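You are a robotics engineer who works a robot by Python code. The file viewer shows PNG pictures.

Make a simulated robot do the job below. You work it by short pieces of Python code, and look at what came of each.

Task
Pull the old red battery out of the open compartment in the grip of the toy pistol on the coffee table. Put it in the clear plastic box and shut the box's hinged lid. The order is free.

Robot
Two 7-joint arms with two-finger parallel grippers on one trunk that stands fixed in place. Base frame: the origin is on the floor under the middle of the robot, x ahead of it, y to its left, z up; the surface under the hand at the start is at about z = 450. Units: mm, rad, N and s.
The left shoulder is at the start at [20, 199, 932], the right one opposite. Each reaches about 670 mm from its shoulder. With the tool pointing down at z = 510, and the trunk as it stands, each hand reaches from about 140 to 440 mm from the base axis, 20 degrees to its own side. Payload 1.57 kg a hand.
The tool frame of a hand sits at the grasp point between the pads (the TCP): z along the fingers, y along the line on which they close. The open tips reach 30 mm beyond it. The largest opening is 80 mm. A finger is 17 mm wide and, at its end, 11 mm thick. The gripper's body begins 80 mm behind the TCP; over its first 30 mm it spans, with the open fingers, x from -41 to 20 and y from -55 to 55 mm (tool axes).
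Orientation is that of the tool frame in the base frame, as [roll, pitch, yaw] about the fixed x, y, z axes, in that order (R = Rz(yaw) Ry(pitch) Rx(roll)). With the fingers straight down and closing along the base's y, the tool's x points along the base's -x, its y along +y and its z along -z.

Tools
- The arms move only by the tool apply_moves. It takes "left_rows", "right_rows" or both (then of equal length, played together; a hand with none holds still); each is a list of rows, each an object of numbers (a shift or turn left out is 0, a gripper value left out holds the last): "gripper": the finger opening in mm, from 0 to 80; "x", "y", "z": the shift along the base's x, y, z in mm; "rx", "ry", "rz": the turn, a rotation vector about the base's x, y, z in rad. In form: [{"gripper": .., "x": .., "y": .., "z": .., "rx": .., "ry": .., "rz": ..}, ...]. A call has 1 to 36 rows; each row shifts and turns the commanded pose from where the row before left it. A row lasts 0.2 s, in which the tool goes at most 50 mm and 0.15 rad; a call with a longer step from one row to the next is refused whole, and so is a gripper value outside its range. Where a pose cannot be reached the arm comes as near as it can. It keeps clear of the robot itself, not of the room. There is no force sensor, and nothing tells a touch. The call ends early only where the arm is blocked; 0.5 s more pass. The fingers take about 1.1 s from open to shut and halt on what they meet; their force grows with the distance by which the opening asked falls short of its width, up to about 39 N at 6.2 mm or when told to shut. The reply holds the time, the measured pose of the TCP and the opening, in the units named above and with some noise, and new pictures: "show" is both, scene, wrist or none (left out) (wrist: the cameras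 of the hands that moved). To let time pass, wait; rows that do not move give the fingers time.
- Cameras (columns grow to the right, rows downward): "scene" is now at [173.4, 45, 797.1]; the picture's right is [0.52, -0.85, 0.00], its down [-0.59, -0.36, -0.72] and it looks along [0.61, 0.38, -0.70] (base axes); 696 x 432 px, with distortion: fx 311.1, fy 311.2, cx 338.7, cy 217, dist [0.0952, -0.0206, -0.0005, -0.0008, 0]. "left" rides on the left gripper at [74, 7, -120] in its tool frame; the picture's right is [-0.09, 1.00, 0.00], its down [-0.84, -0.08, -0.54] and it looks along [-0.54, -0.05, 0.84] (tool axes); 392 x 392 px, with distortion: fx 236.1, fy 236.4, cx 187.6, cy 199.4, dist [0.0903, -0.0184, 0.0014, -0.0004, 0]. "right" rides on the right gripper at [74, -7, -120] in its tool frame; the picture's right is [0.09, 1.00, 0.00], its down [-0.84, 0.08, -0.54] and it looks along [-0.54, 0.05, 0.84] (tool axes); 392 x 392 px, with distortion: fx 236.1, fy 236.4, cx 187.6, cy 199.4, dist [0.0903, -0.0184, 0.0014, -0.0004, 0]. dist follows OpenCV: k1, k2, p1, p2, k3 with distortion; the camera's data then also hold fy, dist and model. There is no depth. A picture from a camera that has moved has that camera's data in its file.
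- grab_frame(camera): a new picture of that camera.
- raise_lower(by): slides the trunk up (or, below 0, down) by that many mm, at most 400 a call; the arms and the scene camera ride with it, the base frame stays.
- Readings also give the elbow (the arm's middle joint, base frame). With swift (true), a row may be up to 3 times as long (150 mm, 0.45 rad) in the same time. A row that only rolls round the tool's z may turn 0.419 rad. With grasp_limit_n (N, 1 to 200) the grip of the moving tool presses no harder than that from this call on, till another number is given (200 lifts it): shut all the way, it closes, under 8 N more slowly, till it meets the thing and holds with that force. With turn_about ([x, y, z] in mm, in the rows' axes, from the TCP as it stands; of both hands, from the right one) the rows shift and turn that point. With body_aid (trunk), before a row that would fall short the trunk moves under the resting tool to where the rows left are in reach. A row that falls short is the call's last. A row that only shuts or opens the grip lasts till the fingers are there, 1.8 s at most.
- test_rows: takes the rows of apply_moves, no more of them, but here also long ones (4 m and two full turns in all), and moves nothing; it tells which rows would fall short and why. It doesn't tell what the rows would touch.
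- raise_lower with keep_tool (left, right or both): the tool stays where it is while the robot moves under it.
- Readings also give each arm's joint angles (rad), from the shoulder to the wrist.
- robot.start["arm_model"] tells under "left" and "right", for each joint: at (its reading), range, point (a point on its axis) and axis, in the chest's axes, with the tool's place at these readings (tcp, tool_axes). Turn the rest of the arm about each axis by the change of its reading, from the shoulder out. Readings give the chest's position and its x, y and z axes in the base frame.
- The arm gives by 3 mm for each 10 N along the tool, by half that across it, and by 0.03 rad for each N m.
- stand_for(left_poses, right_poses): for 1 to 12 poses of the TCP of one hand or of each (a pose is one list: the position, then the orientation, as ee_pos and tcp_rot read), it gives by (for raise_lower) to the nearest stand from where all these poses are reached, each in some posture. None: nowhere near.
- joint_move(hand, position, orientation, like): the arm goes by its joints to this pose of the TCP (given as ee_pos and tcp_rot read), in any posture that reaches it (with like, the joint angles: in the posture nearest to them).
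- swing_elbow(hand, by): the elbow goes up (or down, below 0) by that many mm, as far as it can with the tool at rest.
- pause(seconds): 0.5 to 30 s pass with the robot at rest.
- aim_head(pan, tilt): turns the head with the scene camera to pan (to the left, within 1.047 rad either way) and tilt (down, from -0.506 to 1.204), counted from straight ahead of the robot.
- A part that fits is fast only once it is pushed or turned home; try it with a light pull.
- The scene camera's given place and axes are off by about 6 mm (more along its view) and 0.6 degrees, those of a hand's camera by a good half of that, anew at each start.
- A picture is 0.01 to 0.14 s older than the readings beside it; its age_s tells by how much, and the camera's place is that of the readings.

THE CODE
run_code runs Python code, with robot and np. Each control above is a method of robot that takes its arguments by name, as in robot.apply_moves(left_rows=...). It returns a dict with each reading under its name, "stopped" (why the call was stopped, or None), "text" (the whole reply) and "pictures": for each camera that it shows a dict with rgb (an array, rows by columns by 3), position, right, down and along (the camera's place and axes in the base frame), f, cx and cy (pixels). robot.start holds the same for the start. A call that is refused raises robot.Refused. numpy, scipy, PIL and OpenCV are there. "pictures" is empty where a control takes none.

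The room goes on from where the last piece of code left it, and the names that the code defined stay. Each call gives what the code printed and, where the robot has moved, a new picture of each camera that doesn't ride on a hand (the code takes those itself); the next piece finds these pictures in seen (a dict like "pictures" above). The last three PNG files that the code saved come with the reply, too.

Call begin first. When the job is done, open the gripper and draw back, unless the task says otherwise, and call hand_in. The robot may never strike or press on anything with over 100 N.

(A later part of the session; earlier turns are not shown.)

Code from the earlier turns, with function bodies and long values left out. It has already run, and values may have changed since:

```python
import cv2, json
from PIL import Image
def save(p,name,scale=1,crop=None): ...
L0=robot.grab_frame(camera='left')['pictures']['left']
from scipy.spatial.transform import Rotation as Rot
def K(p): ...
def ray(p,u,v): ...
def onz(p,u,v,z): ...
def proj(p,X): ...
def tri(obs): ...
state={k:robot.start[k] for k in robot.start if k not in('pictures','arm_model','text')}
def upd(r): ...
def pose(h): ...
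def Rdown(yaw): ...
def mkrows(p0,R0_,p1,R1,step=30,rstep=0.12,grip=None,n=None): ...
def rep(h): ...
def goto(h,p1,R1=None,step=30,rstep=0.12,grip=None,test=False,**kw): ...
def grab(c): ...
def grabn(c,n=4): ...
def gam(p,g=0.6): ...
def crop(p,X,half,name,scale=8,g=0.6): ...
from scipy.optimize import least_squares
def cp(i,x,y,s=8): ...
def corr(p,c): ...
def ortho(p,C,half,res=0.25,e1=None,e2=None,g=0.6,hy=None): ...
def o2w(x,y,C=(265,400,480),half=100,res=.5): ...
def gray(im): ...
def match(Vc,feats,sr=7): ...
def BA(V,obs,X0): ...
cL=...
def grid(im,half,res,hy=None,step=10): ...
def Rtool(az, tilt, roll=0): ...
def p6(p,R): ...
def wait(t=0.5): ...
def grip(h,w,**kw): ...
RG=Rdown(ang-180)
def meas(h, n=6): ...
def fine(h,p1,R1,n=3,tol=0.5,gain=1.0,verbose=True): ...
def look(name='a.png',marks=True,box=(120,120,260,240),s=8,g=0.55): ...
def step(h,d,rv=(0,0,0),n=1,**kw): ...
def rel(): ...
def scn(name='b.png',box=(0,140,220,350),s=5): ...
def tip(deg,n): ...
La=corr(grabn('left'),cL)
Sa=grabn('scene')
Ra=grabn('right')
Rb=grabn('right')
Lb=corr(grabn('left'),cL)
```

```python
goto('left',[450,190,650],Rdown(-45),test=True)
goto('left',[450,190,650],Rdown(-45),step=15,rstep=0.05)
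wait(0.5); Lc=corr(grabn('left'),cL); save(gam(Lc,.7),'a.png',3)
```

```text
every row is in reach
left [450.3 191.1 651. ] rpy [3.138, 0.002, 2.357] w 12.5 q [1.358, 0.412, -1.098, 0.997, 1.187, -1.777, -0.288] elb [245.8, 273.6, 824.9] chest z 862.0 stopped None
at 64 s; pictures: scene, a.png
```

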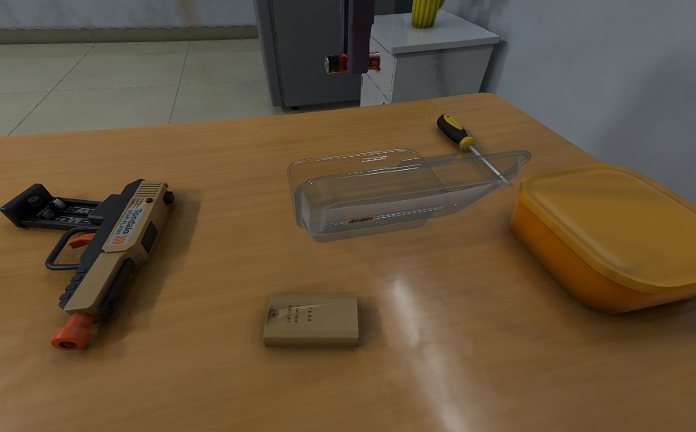

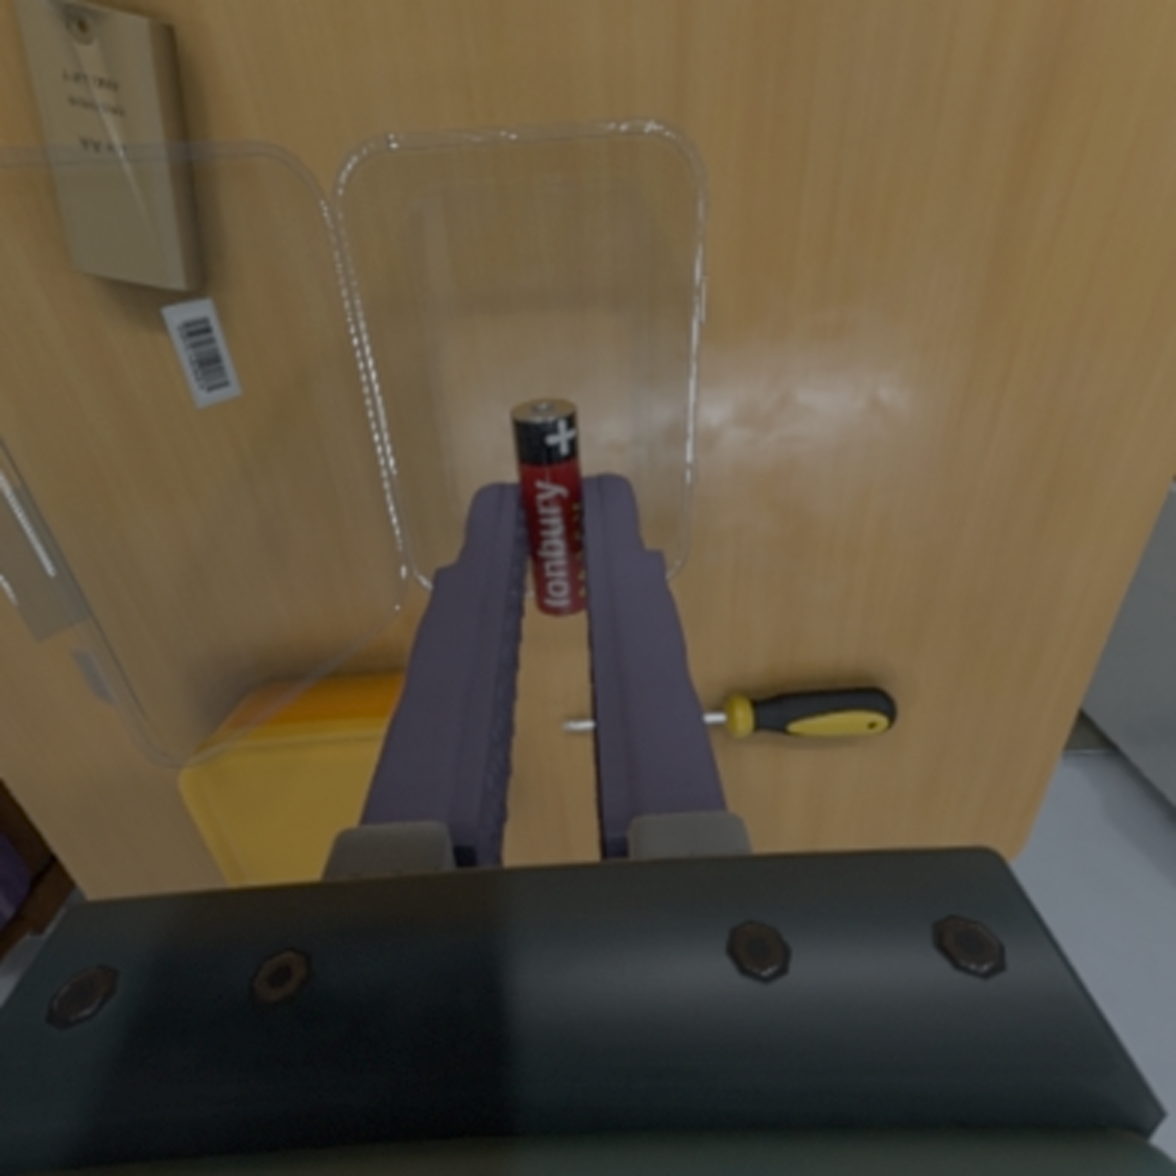

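```python
def px(pts,s,o=(0,0)): return np.array([[o[0]+(x+.5)/s-.5,o[1]+(y+.5)/s-.5] for x,y in pts])
L0c=corr(L0,cL)
E=[(Lc,'rim',px([(450,129),(560,121),(650,119),(690,140),(709,190),(706,300),(696,450),(690,560),(672,582),(425,588),(411,570),(385,430),(355,290),(334,195),(350,155),(385,135),(528,597)],3),1),
(Lc,'lid',px([(5,147),(150,141),(260,140),(305,165),(330,215),(403,590),(390,625),(300,693),(200,757),(165,765),(135,735),(85,630)],3),1),
(Lb,'rim',px([(650,523),(690,533),(707,565),(705,650),(445,540),(423,570),(555,818)],3),1),
(Lb,'lid',px([(385,560),(300,612),(200,680),(160,712),(140,765),(160,830),(190,888),(415,580)],3),1),
(Sa,'rim',px([(87,200),(130,158),(400,120),(660,97),(720,110),(870,290),(905,355),(110,350),(132,470)],5,(270,130)),.3),
(Sa,'lid',px([(125,330),(170,275),(300,235),(1100,128),(1270,110),(1303,135),(1250,200),(1000,390),(137,470)],5,(270,130)),.3),
(Ra,'rim',px([(965,380),(1035,520),(1020,555),(900,625),(750,692),(700,660),(652,570)],3),.4),
(L0c,'lid',px([(165,318),(250,316),(53,470),(98,403),(140,338)],2),.7),
(L0c,'rim',px([(290,325),(372,390),(332,440),(280,491),(225,466)],2),.7)]
def rr(L,W,r,n=12):
    pts=[]
    for k,(sx,sy) in enumerate([(1,1),(-1,1),(-1,-1),(1,-1)]):
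        for a in np.linspace(0,np.pi/2,n)+k*np.pi/2: pts.append([sx*(L/2-r)+r*np.cos(a),sy*(W/2-r)+r*np.sin(a)])
    pts=np.array(pts+[pts[0]]); out=[]
    for a,b in zip(pts[:-1],pts[1:]):
        m=1 if np.linalg.norm(a-b)<8 else 12
        out+=list(a+(b-a)*np.arange(m)[:,None]/m)
    return np.array(out+[out[0]])
def model(x,phi=None):
    cx,cy,h,yaw,L,W,r,ph,e,dh=x; ph=ph if phi is None else phi
    u=np.array([np.cos(yaw),np.sin(yaw),0]); v=np.array([-u[1],u[0],0]); z=np.array([0,0,1.]); c=np.array([cx,cy,h])
    q=rr(L,W,r); rim=c+q[:,:1]*u+q[:,1:]*v
    H=c-v*(W/2+e)+z*dh; w=np.cos(ph)*v+np.sin(ph)*z
    lid=H+q[:,:1]*u+(q[:,1:]+W/2+e)*w
    return dict(rim=rim,lid=lid,u=u,v=v,c=c,H=H,w=w)
def pd(pts,poly):
    a=poly[:-1];d=poly[1:]-a
    t=np.clip(((pts[:,None]-a)*d).sum(2)/((d*d).sum(1)+1e-9),0,1); diff=pts[:,None]-(a+t[...,None]*d)
    D=np.linalg.norm(diff,axis=2); j=D.argmin(1); i=np.arange(len(pts))
    return D[i,j]*np.sign(d[j,0]*diff[i,j,1]-d[j,1]*diff[i,j,0])
def fE(x):
    m=model(x); return np.concatenate([w*pd(pts,proj(p,m[k])) for p,k,pts,w in E]+[[x[8]/2,x[9]/2]])
s=least_squares(fE,[445,178,490,np.radians(-45),185,120,18,np.radians(105),0,0],x_scale=[1,1,1,.01,1,1,1,.01,1,1],loss='soft_l1')
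XB=s.x; print(XB,np.degrees(XB[[3,7]]),np.sqrt(np.mean(s.fun**2))); MB=model(XB); print(MB['H'],MB['lid'][:,2].max())
def overlay(p,name,polys,s=3,box=None,g=.7):
    box=box or (0,0,p['rgb'].shape[1],p['rgb'].shape[0])
    im=cv2.resize(gam(p,g)[box[1]:box[3],box[0]:box[2]],None,fx=s,fy=s,interpolation=cv2.INTER_CUBIC)
    for po in polys:
        uv=(proj(p,po)-box[:2]+.5)*s
        for a in uv: 
            if abs(a).max()<5000: cv2.circle(im,(int(a[0]),int(a[1])),1,(0,255,0),-1)
    Image.fromarray(im).save(name)
overlay(Lc,'a.png',[MB['rim'],MB['lid']]); overlay(Sa,'b.png',[MB['rim'],MB['lid']],5,(270,130,550,260))
```

```text
[454.653 173.213 492.59   -0.812 179.002 126.745  23.138   2.102   0.96    0.915] [-46.538 120.419] 1.147030106861359
[407.958 128.96  493.504] 603.630706818278
at 64 s; pictures: a.png, b.png
```

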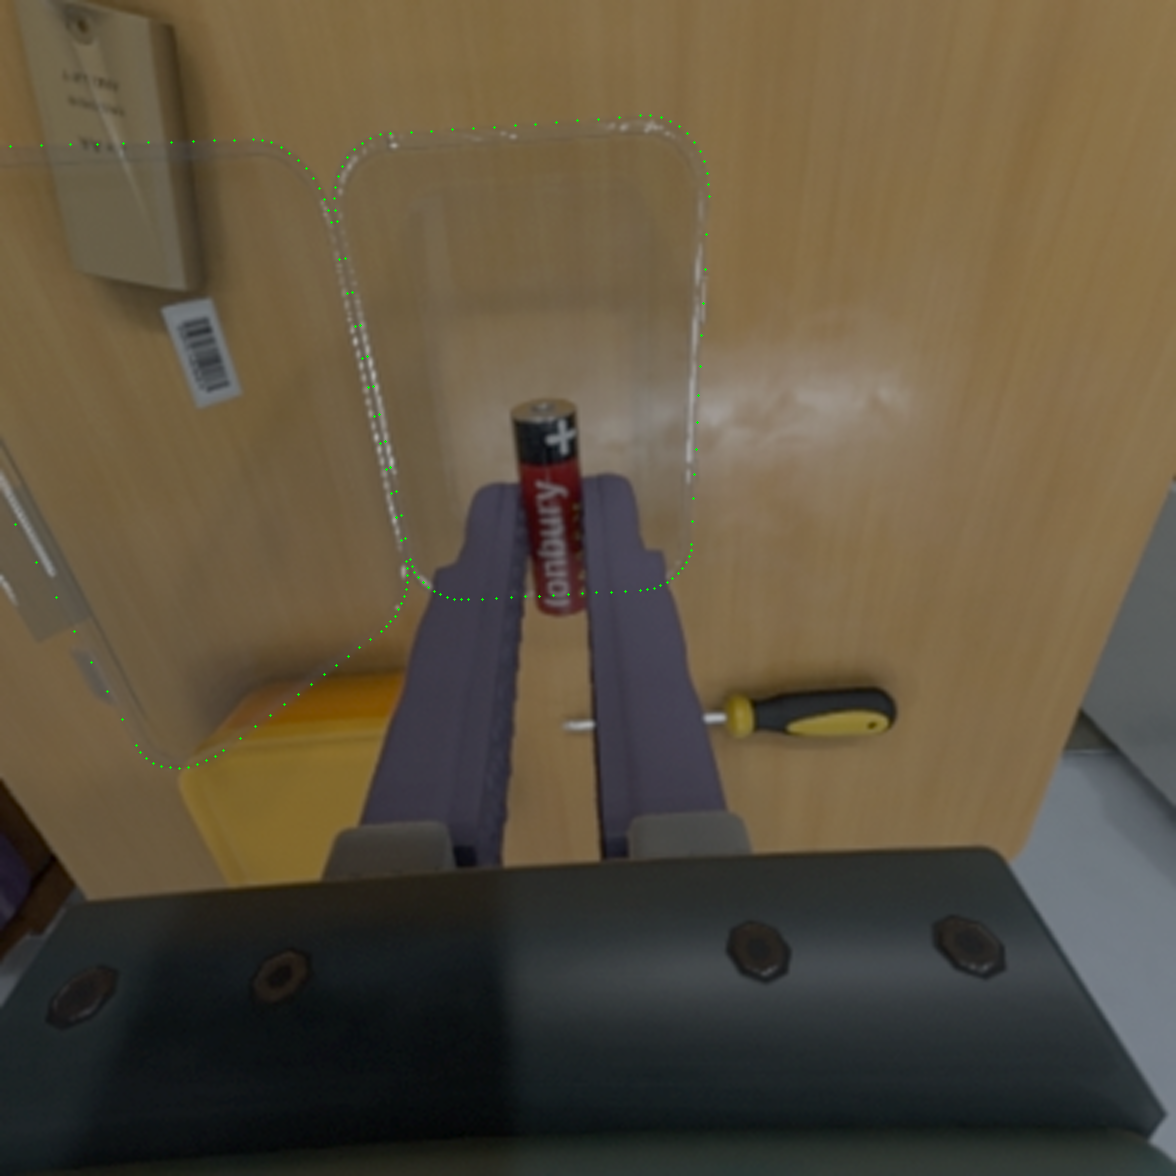

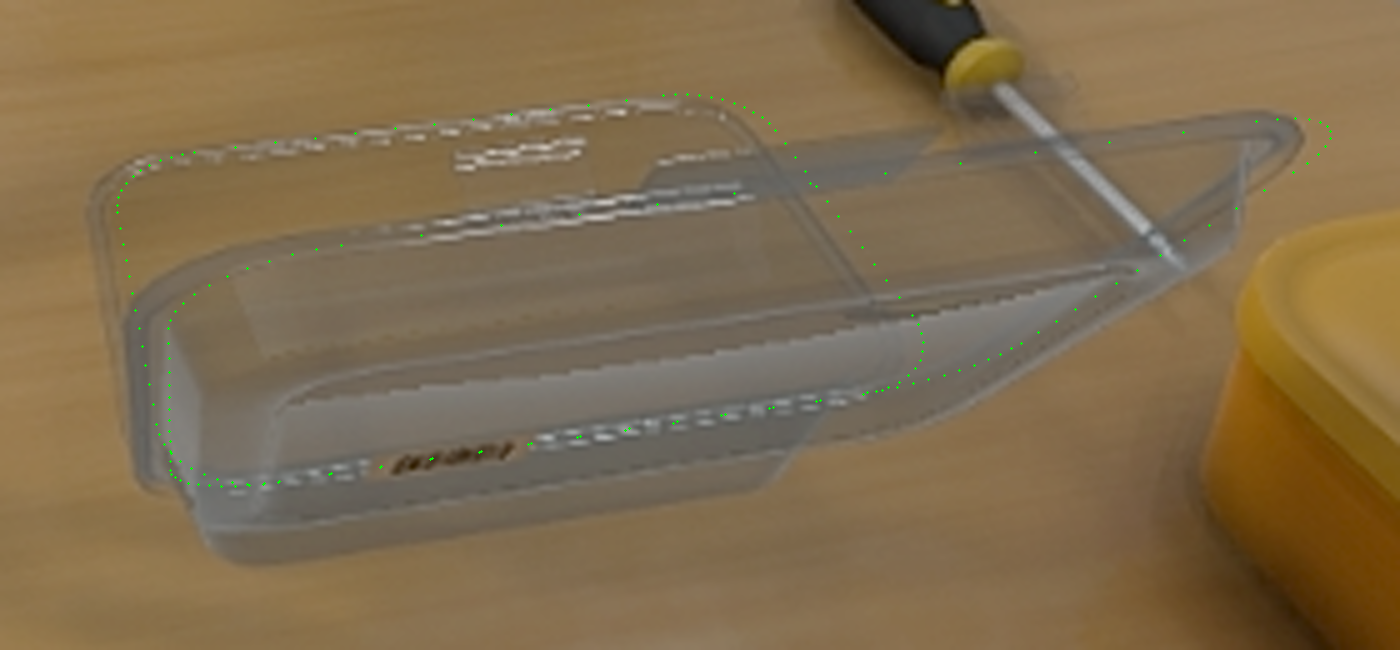

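```python
RB=Rdown(-46.5)
tgt=np.array([450,178,500.])
goto('left',tgt-[0,0,15],RB,test=True)
goto('left',tgt,RB,step=12,rstep=0.05)
wait(0.5); Ld=corr(grabn('left'),cL); overlay(Ld,'a.png',[MB['rim'],MB['lid']],2.5)
Sd=scn('b.png',(270,100,550,260),4)
```

```text
every row is in reach
left [448.4 178.2 501.5] rpy [3.14, -0.002, 2.332] w 12.5 q [1.115, 0.213, -1.148, 0.588, 1.063, -1.37, -0.478] elb [241.6, 224.9, 767.5] chest z 862.1 stopped None
at 67 s; pictures: scene, a.png, b.png
```

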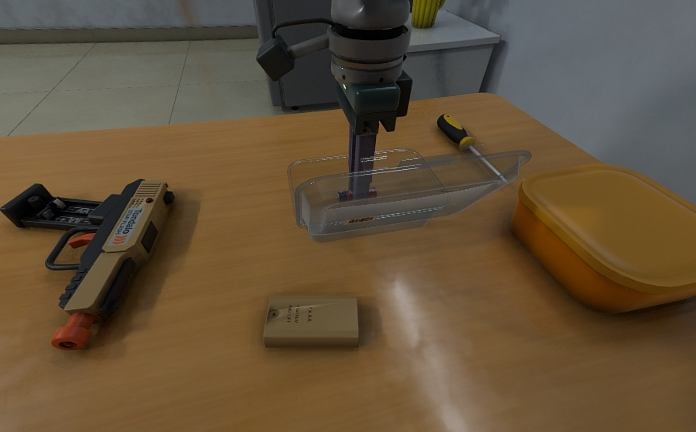

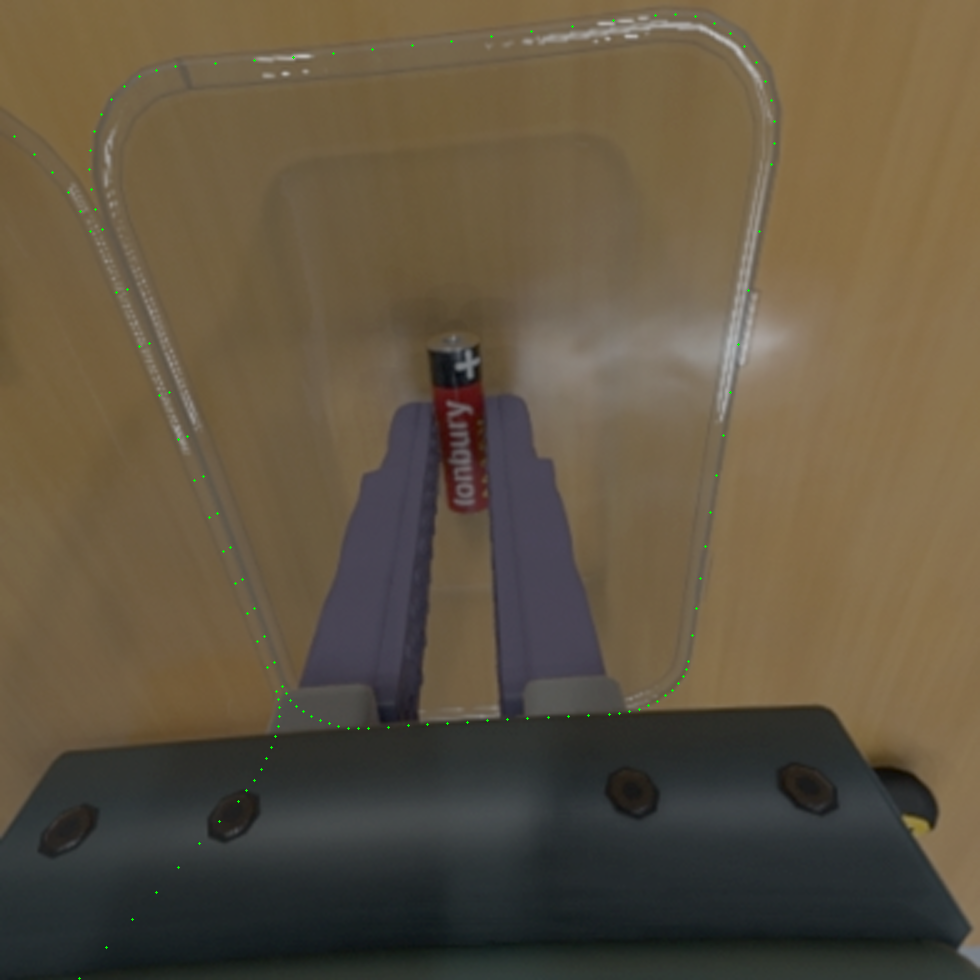

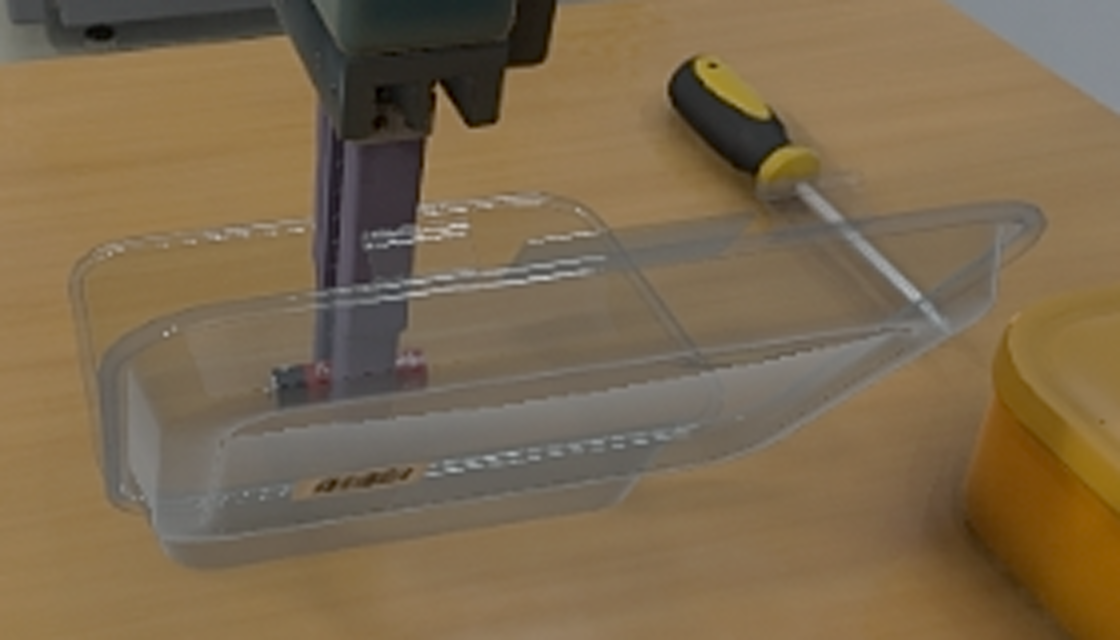

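```python
step('left',[0,0,-8],n=3); print(pose('left')[0])
zs=[pose('left')[0][2]]
for i in range(6):
    step('left',[0,0,-2]); z=pose('left')[0][2]; print(pose('left')[0],state['left_width']); zs.append(z)
    if zs[-2]-zs[-1]<0.7: break
```

```text
[448.7 177.1 493.3]
[449.6 178.5 489.3] 12.5
[448.2 179.3 488.1] 12.5
[448.3 178.5 485.7] 12.5
[449.2 178.4 484.8] 12.5
[449.6 178.5 484.7] 12.5
at 71 s; pictures: scene
```

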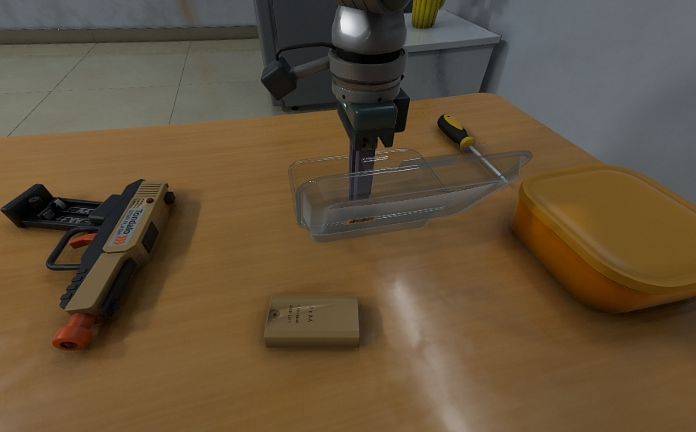

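```python
step('left',[0,0,2.5]); print(pose('left')[0])
upd(robot.apply_moves(left_rows=[{'gripper':w} for w in (8,12,16,20,24,28,32,32,32)])); wait(1.0); rep('left')
Le=corr(grabn('left'),cL)
p,R=pose('left')
goto('left',p+[0,0,150],RB,step=15)
wait(0.5); Lf=corr(grabn('left'),cL); overlay(Le,'a.png',[MB['rim']],2); overlay(Lf,'b.png',[MB['rim'],MB['lid']],2.5)
```

```text
[449.5 179.3 484.9]
left [449.1 179.8 484.9] rpy [3.142, -0.003, 2.324] w 32.4 q [1.124, 0.113, -1.136, 0.361, 1.065, -1.286, -0.593] elb [240.9, 203.3, 768.4] chest z 862.0 stopped None
left [448.4 179.8 634.6] rpy [3.14, 0.0, 2.333] w 32.4 q [1.323, 0.387, -1.108, 0.998, 1.173, -1.744, -0.286] elb [246.4, 267.8, 816.9] chest z 861.1 stopped None
at 77 s; pictures: scene, a.png, b.png
```

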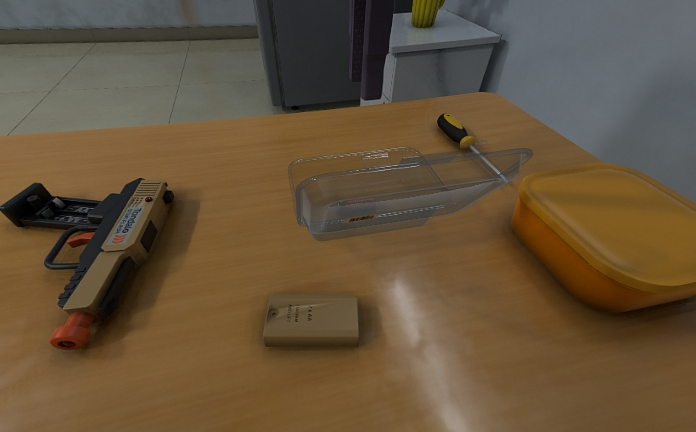

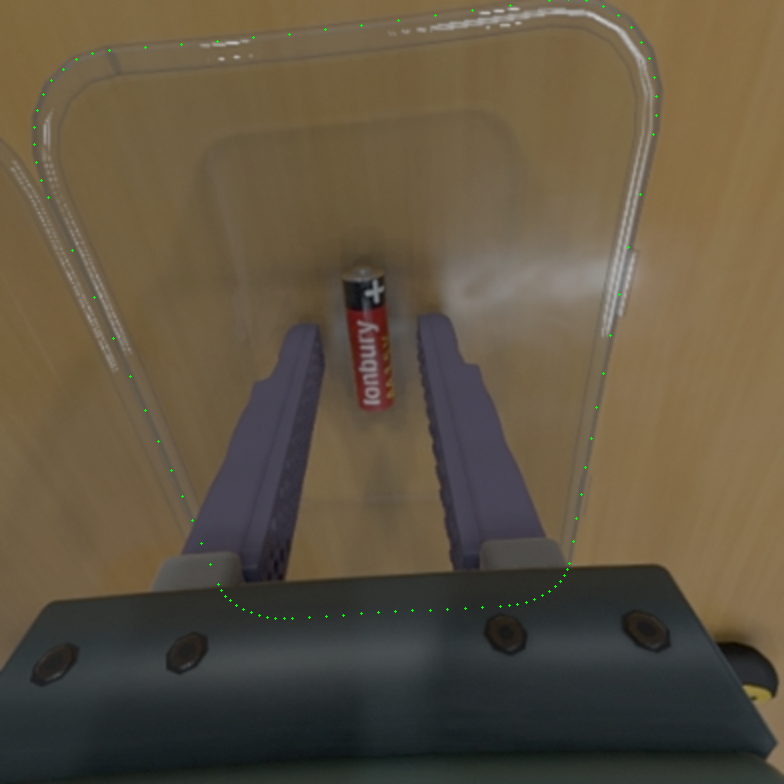

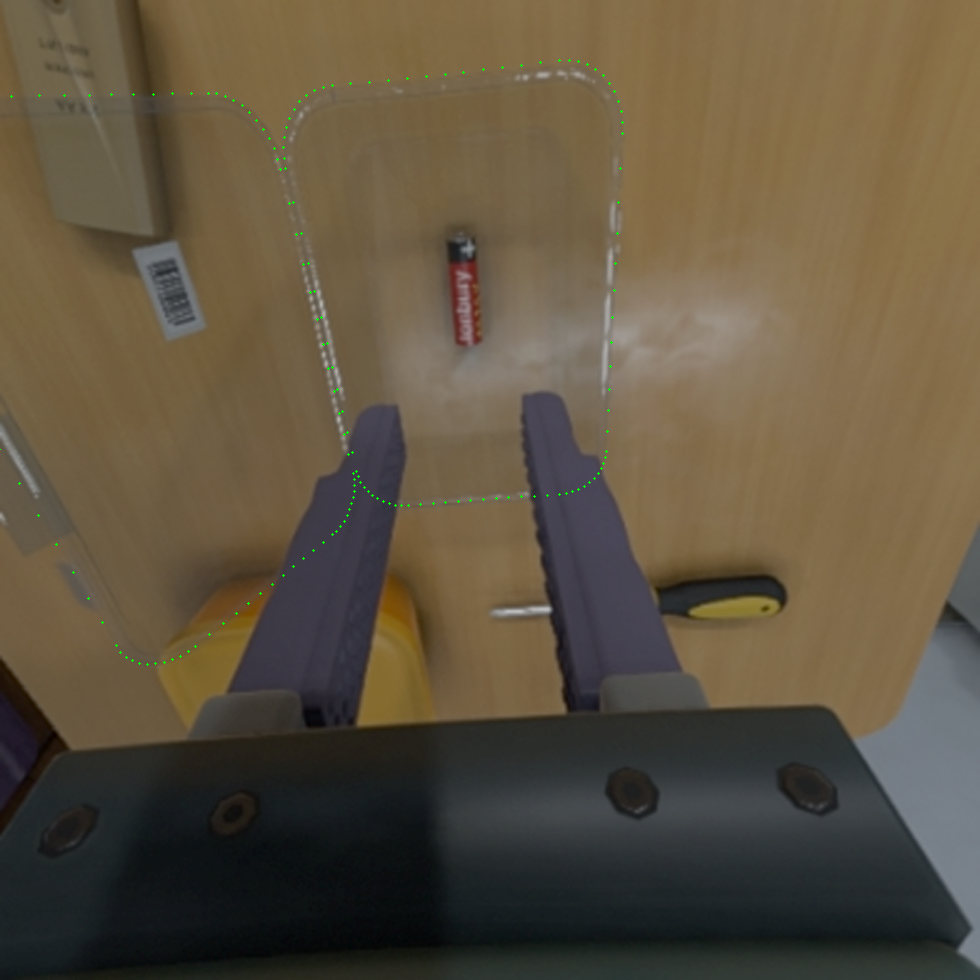

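```python
u,v,H=MB['u'],MB['v'],MB['H']; z=np.array([0,0,1.]); ph0=XB[7]
def lidc(X,ph=ph0):
    d=X-H; w=np.cos(ph)*v+np.sin(ph)*z; n=-np.sin(ph)*v+np.cos(ph)*z
    return np.array([d@u,d@w,d@n])
X,e=tri([(Lc,*px([(202,353)],3)[0]),(Lb,*px([(320,705)],3)[0]),(Lf,*px([(169,291)],2.5)[0])]); print(X,e,lidc(X))
X,e=tri([(Lc,*px([(38,642)],3)[0]),(Sa,*px([(942,126)],5,(270,130))[0]),(Lf,*px([(27,553)],2.5)[0])]); print('tab',X,e,lidc(X))
tp=H-u*135-v*65; tp[2]=640
goto('left',tp,RB,test=True)
goto('left',tp,RB,step=25,grip=80)
wait(0.5); Lg=corr(grabn('left'),cL); overlay(Lg,'a.png',[MB['rim'],MB['lid']],3)
```

```text
[355.3 126.9 533.1] [0.3, 0.8, 0.6] [-34.727  54.215  14.134]
tab [372.1  70.4 612.4] [1.4, 1.8, 0.6] [ 17.839 136.103  -3.018]
every row is in reach
left [268.3 180.1 642. ] rpy [-3.141, 0.002, 2.333] w 80.2 q [1.182, 0.935, -1.161, 2.236, 1.447, -1.78, 0.431] elb [173.0, 376.5, 811.0] chest z 859.9 stopped None
at 80 s; pictures: scene, a.png
```

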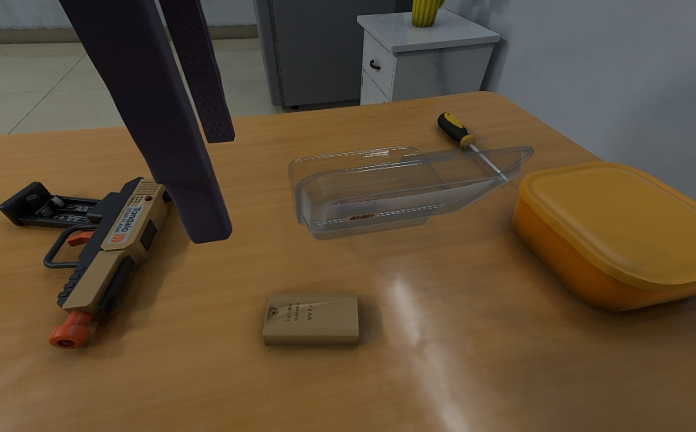

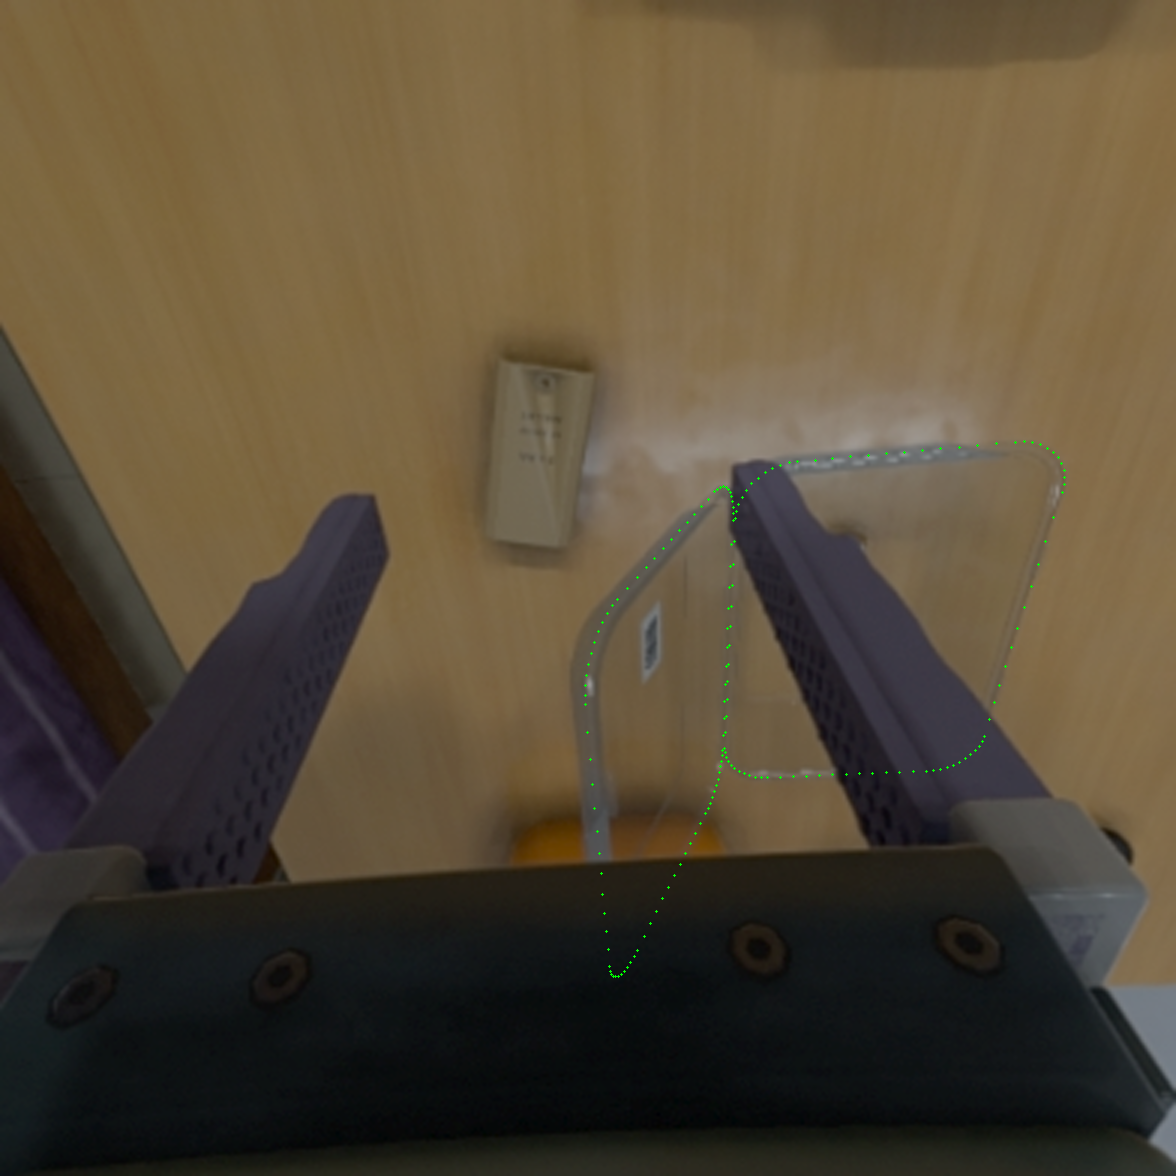

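```python
def RL(al): return Rot.from_rotvec(u*np.radians(al))*RB
print(RL(15).apply([0,0,1]),v)
def tcp_of(tipp,al): return tipp-RL(al).apply([0,0,30])
def arc(phd,rad=100,off=25,uu=-8):
    ph=np.radians(phd); return H+uu*u+rad*(np.cos(ph)*v+np.sin(ph)*z)+off*(-np.sin(ph)*v+np.cos(ph)*z)
def path(h,wps,step=15,rstep=0.06,test=False,**kw):
    p,R=pose(h); rows=[]
    for p1,R1 in wps:
        rows+=mkrows(p,R,p1,R1,step,rstep); p,R=np.array(p1,float),R1
    if test: print(len(rows),robot.test_rows(**{h+'_rows':rows[:36]})['text']); return
    for i in range(0,len(rows),36):
        r=upd(robot.apply_moves(**{h+'_rows':rows[i:i+36]},**kw))
        if r['stopped']: print(r['text']); break
    rep(h)
t0=H-8*u-105*v; t0[2]=560
t1=t0.copy(); t1[2]=625
t2=t1-127*u
w0=[(tcp_of(t2,6),RL(6)),(tcp_of(t1,6),RL(6)),(tcp_of(t0,6),RL(6))]
al=lambda ph: float(np.interp(ph,[0,120],[18,6]))
w1=[(tcp_of(arc(ph,100,25 if ph>30 else 15),al(ph)),RL(al(ph))) for ph in range(120,-1,-15)]
path('left',w0+w1,step=45,rstep=0.14,test=True)
```

```text
[ 0.188  0.178 -0.966] [0.726 0.688 0.   ]
15 every row is in reach
at 80 s; pictures: scene
```

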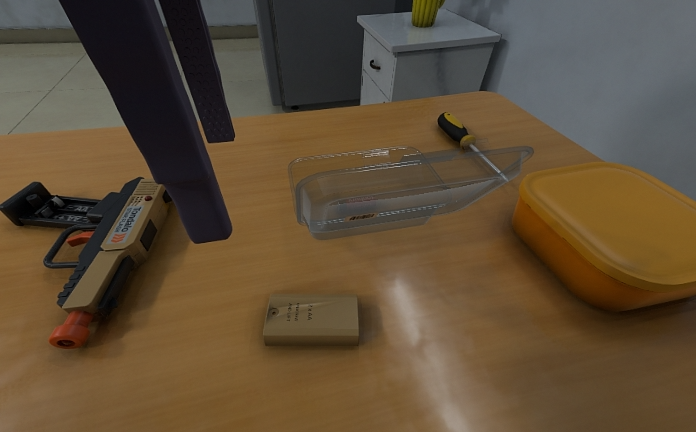

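```python
grip('left',0,grasp_limit_n=15)
path('left',w0,step=18)
wait(0.5); Lh=corr(grabn('left'),cL); overlay(Lh,'a.png',[MB['rim'],MB['lid']],2.5)
```

```text
left width 0.2
left [325.9  63.  587.9] rpy [3.037, -0.003, 2.326] w 0.2 q [1.286, 0.361, -1.511, 1.754, 1.216, -1.635, 0.562] elb [246.2, 259.1, 802.2] chest z 868.1 stopped None
at 88 s; pictures: scene, a.png
```

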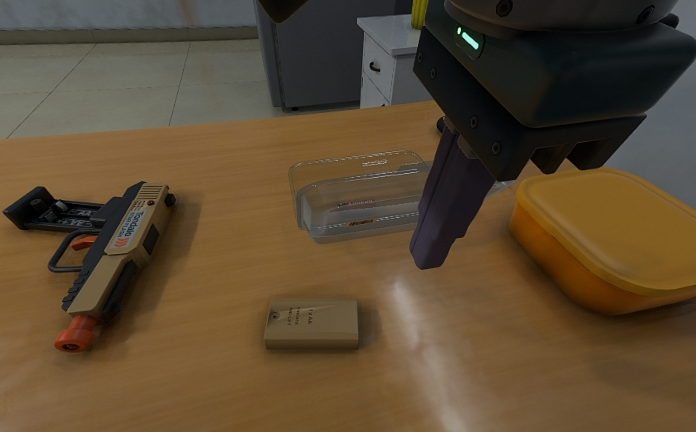

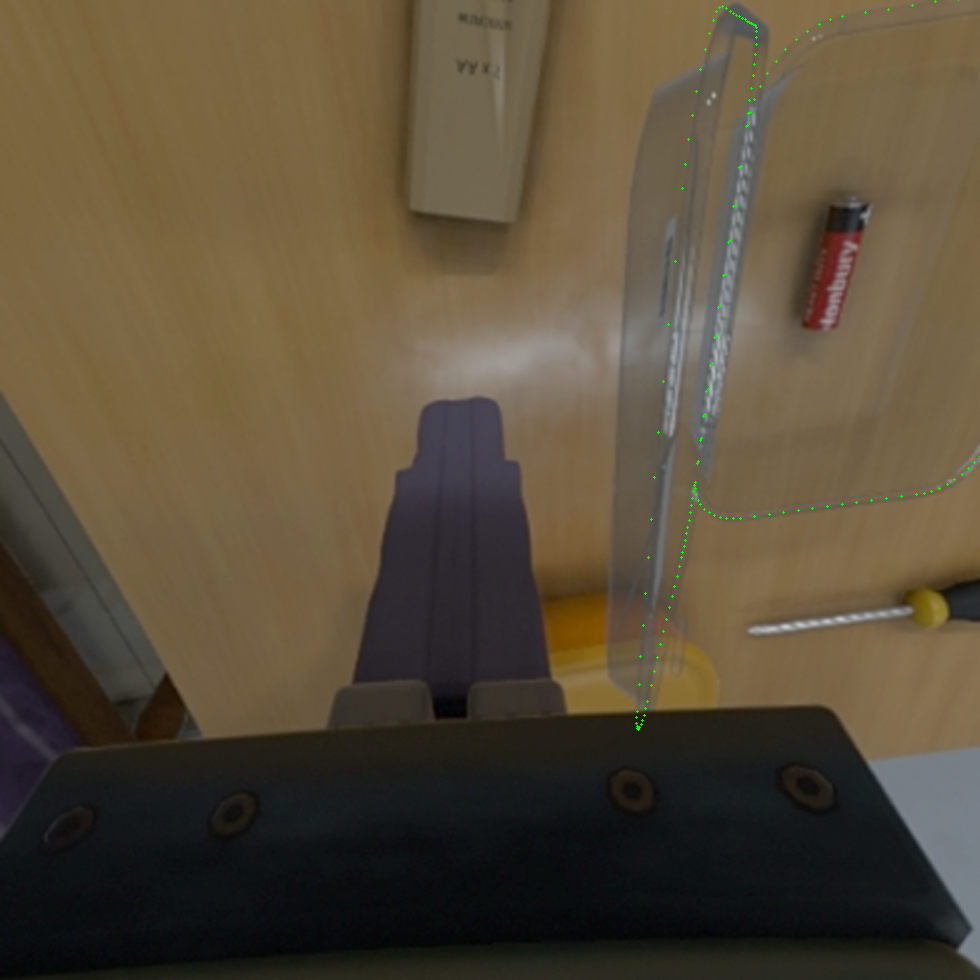

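```python
def W(ph,rad=100,off=25,uu=-8): return (tcp_of(arc(ph,rad,off,uu),al(ph)),RL(al(ph)))
path('left',[W(120),W(112),W(104),W(96)],step=6)
wait(0.5); Li=corr(grabn('left'),cL); overlay(Li,'a.png',[MB['rim'],model(XB,np.radians(92))['lid']],2.5)
```

```text
left [370.3 107.5 620.4] rpy [2.997, 0.005, 2.329] w 0.2 q [1.37, 0.463, -1.459, 1.667, 1.258, -1.658, 0.372] elb [241.2, 280.4, 826.1] chest z 868.1 stopped None
at 92 s; pictures: scene, a.png
```

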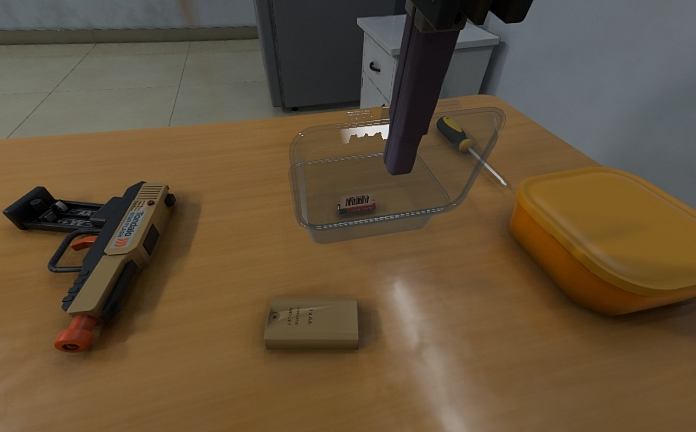

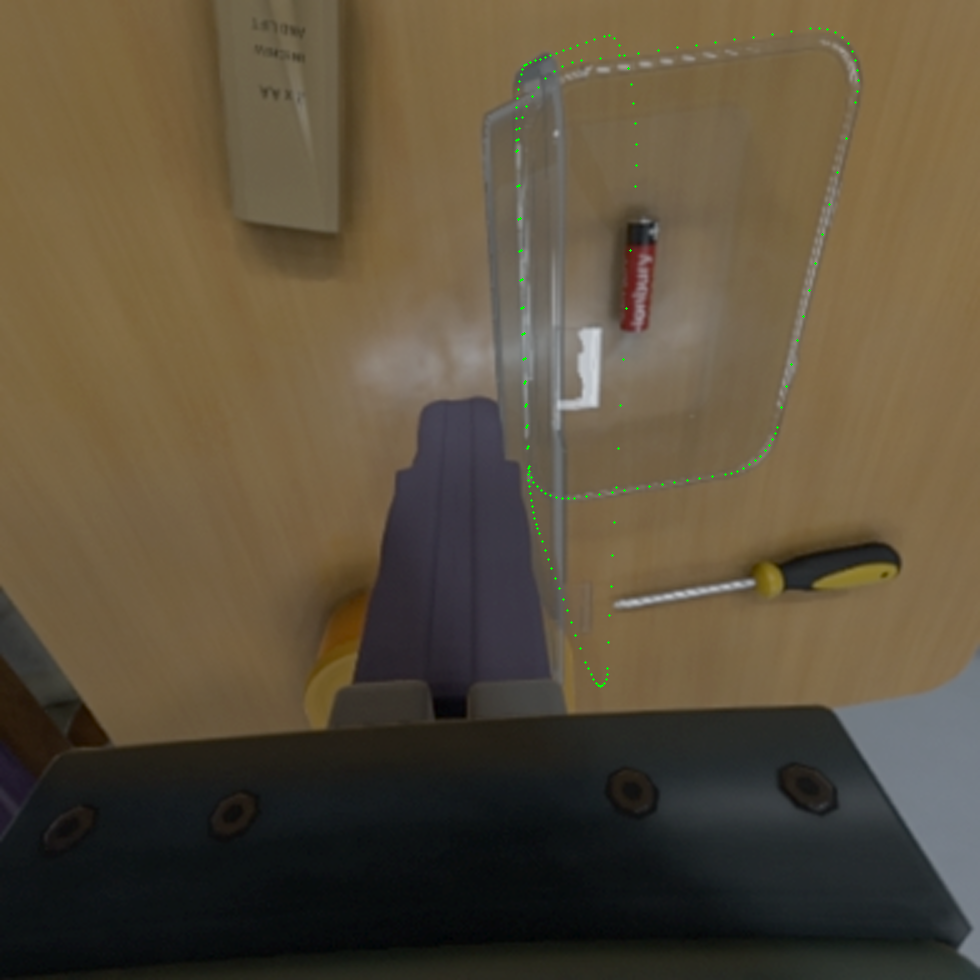

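```python
path('left',[W(ph,100,off) for ph,off in [(88,25),(80,25),(72,24),(64,24),(56,23),(48,22),(40,22)]],step=7)
wait(0.5); Lj=corr(grabn('left'),cL); overlay(Lj,'a.png',[MB['rim'],model(XB,np.radians(40))['lid']],2.5)
```

```text
left [444.7 170.7 602.7] rpy [2.9, 0.001, 2.326] w 0.2 q [1.367, 0.469, -1.487, 1.312, 1.157, -1.525, 0.038] elb [241.1, 283.2, 827.6] chest z 868.1 stopped None
at 97 s; pictures: scene, a.png
```

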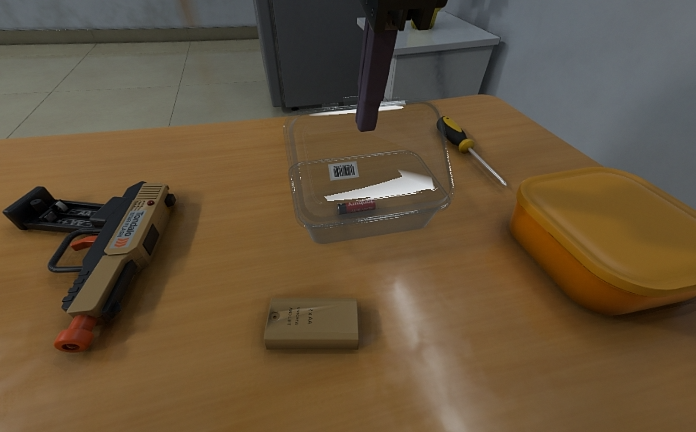

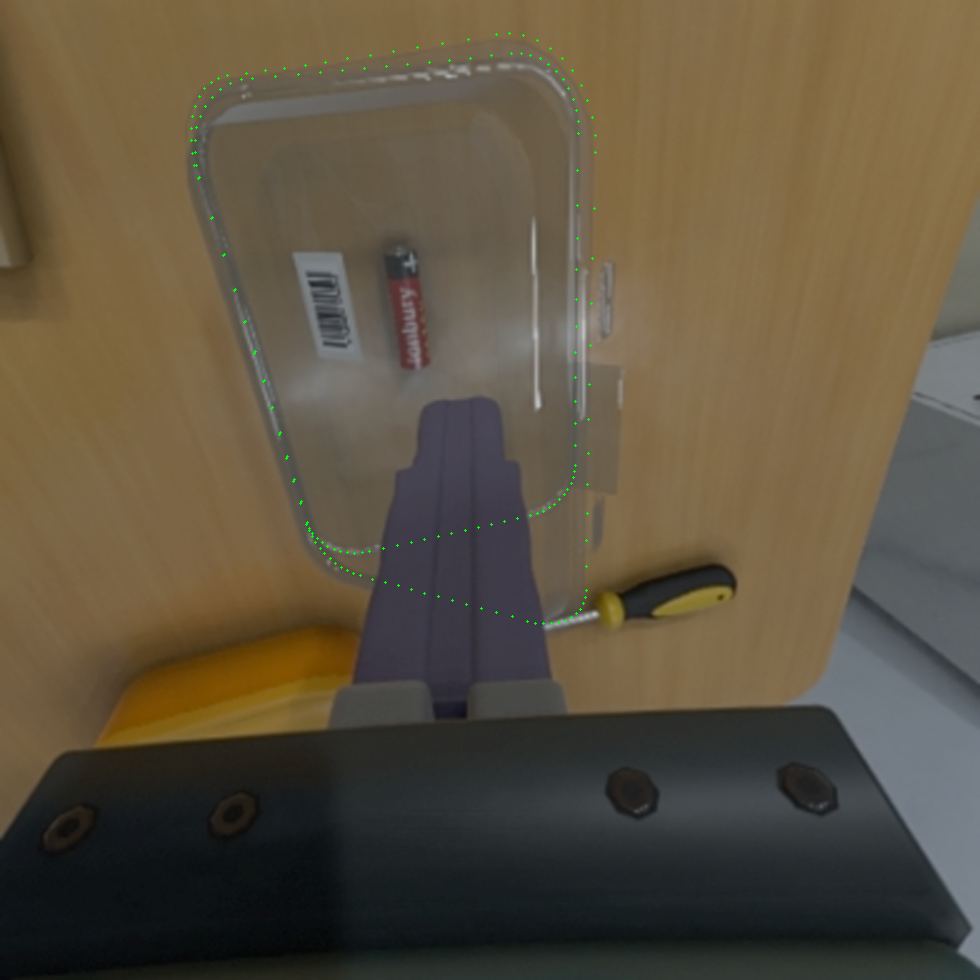

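```python
path('left',[W(ph,rad,off) for ph,rad,off in [(32,101,21),(24,102,19),(16,103,18),(8,104,17)]],step=6)
wait(0.5); Lk=corr(grabn('left'),cL); overlay(Lk,'a.png',[MB['rim']],2.5)
Sk=scn('b.png',(270,110,470,260),6)
p,R=pose('left'); print('tip',p+R.apply([0,0,30]))
```

```text
left [467.6 199.  554.3] rpy [2.846, -0.002, 2.331] w 0.2 q [1.276, 0.421, -1.522, 1.086, 1.063, -1.354, -0.07] elb [239.9, 273.3, 803.3] chest z 868.1 stopped None
tip [473.536 205.261 525.71 ]
at 100 s; pictures: scene, a.png, b.png
```

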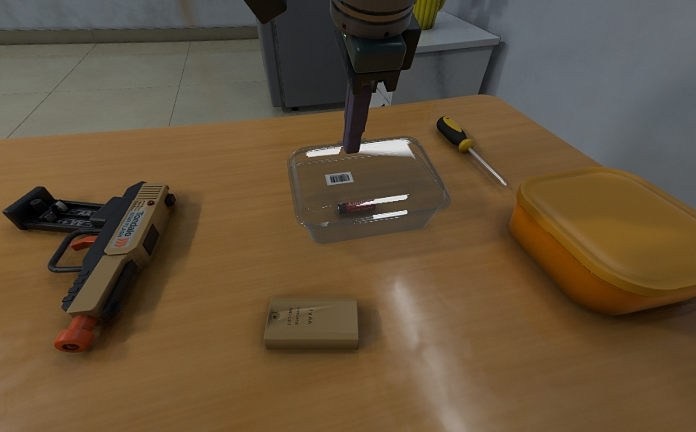

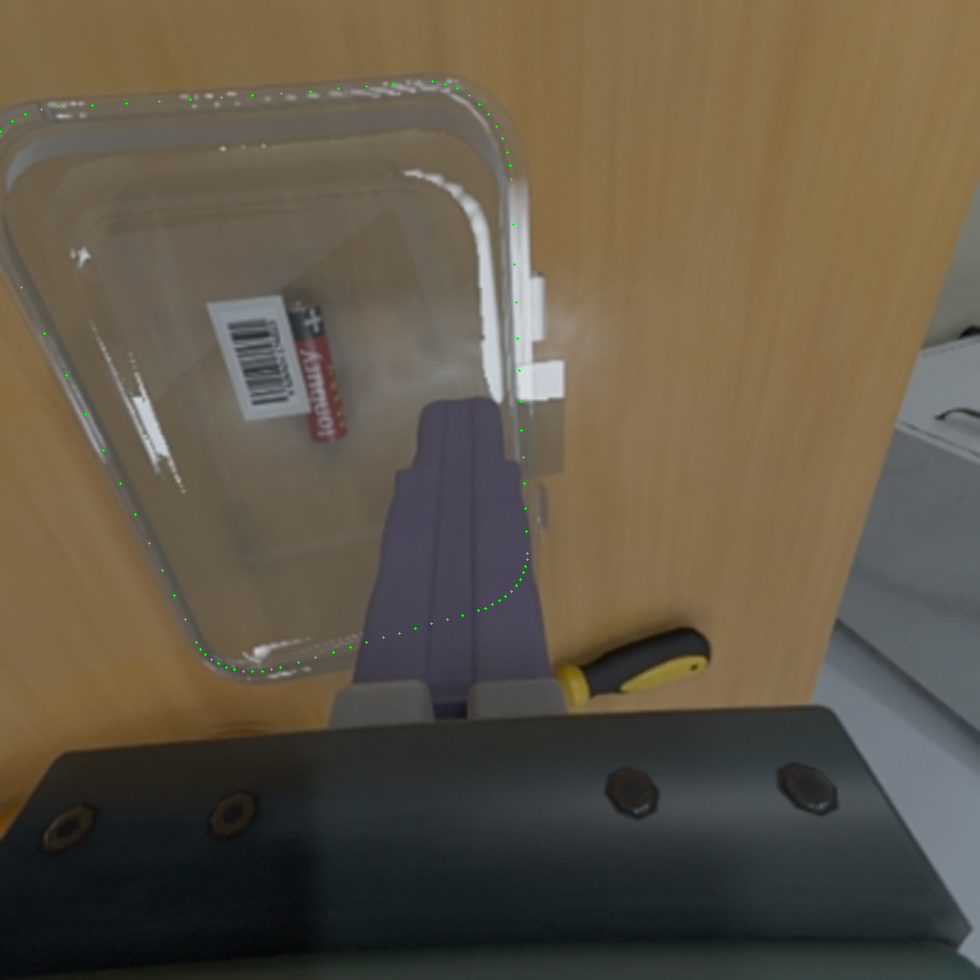

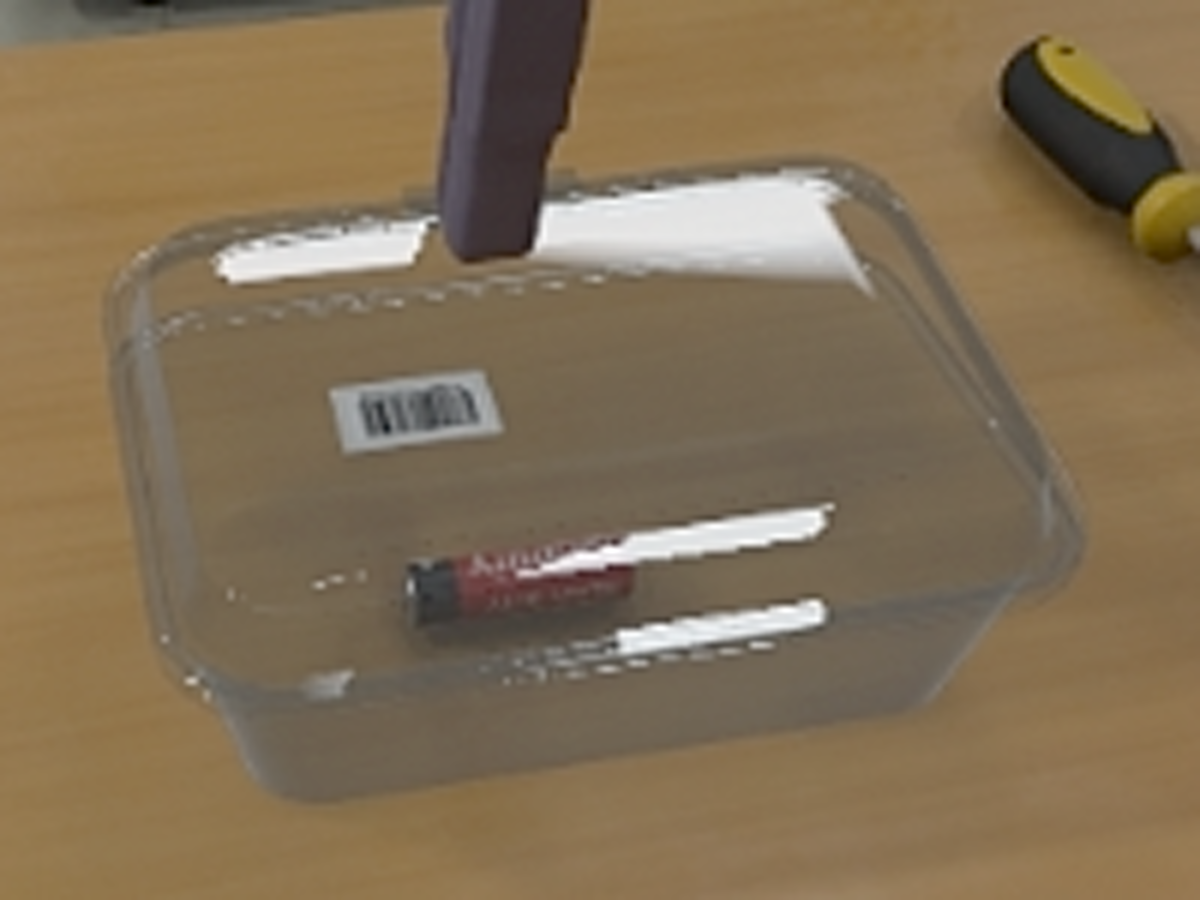

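```python
def tipz():
    p,R=pose('left'); return p+R.apply([0,0,30])
zc=tipz()[2]; log=[]
for i in range(16):
    step('left',np.array([0,0,-2.])+ (0.3*v if i<7 else 0)); zc-=2; t=tipz(); log.append((zc,t[2]))
    print(round(zc,1),t,'lag',round(t[2]-zc,1))
    if t[2]-zc>5.5: break
wait(0.5); Ll=corr(grabn('left'),cL); overlay(Ll,'a.png',[MB['rim']],2.5)
Sl=scn('b.png',(270,110,470,260),6)
```

```text
523.7 [474.536 205.261 523.51 ] lag -0.2
521.7 [475.736 205.161 522.01 ] lag 0.3
519.7 [476.036 205.261 519.31 ] lag -0.4
517.7 [475.436 206.561 518.31 ] lag 0.6
515.7 [475.282 206.276 517.601] lag 1.9
513.7 [475.848 204.948 514.41 ] lag 0.7
511.7 [476.148 206.448 513.41 ] lag 1.7
509.7 [475.888 206.07  512.701] lag 3.0
507.7 [475.945 206.176 512.236] lag 4.5
505.7 [476.469 206.368 511.819] lag 6.1
at 105 s; pictures: scene, a.png, b.png
```

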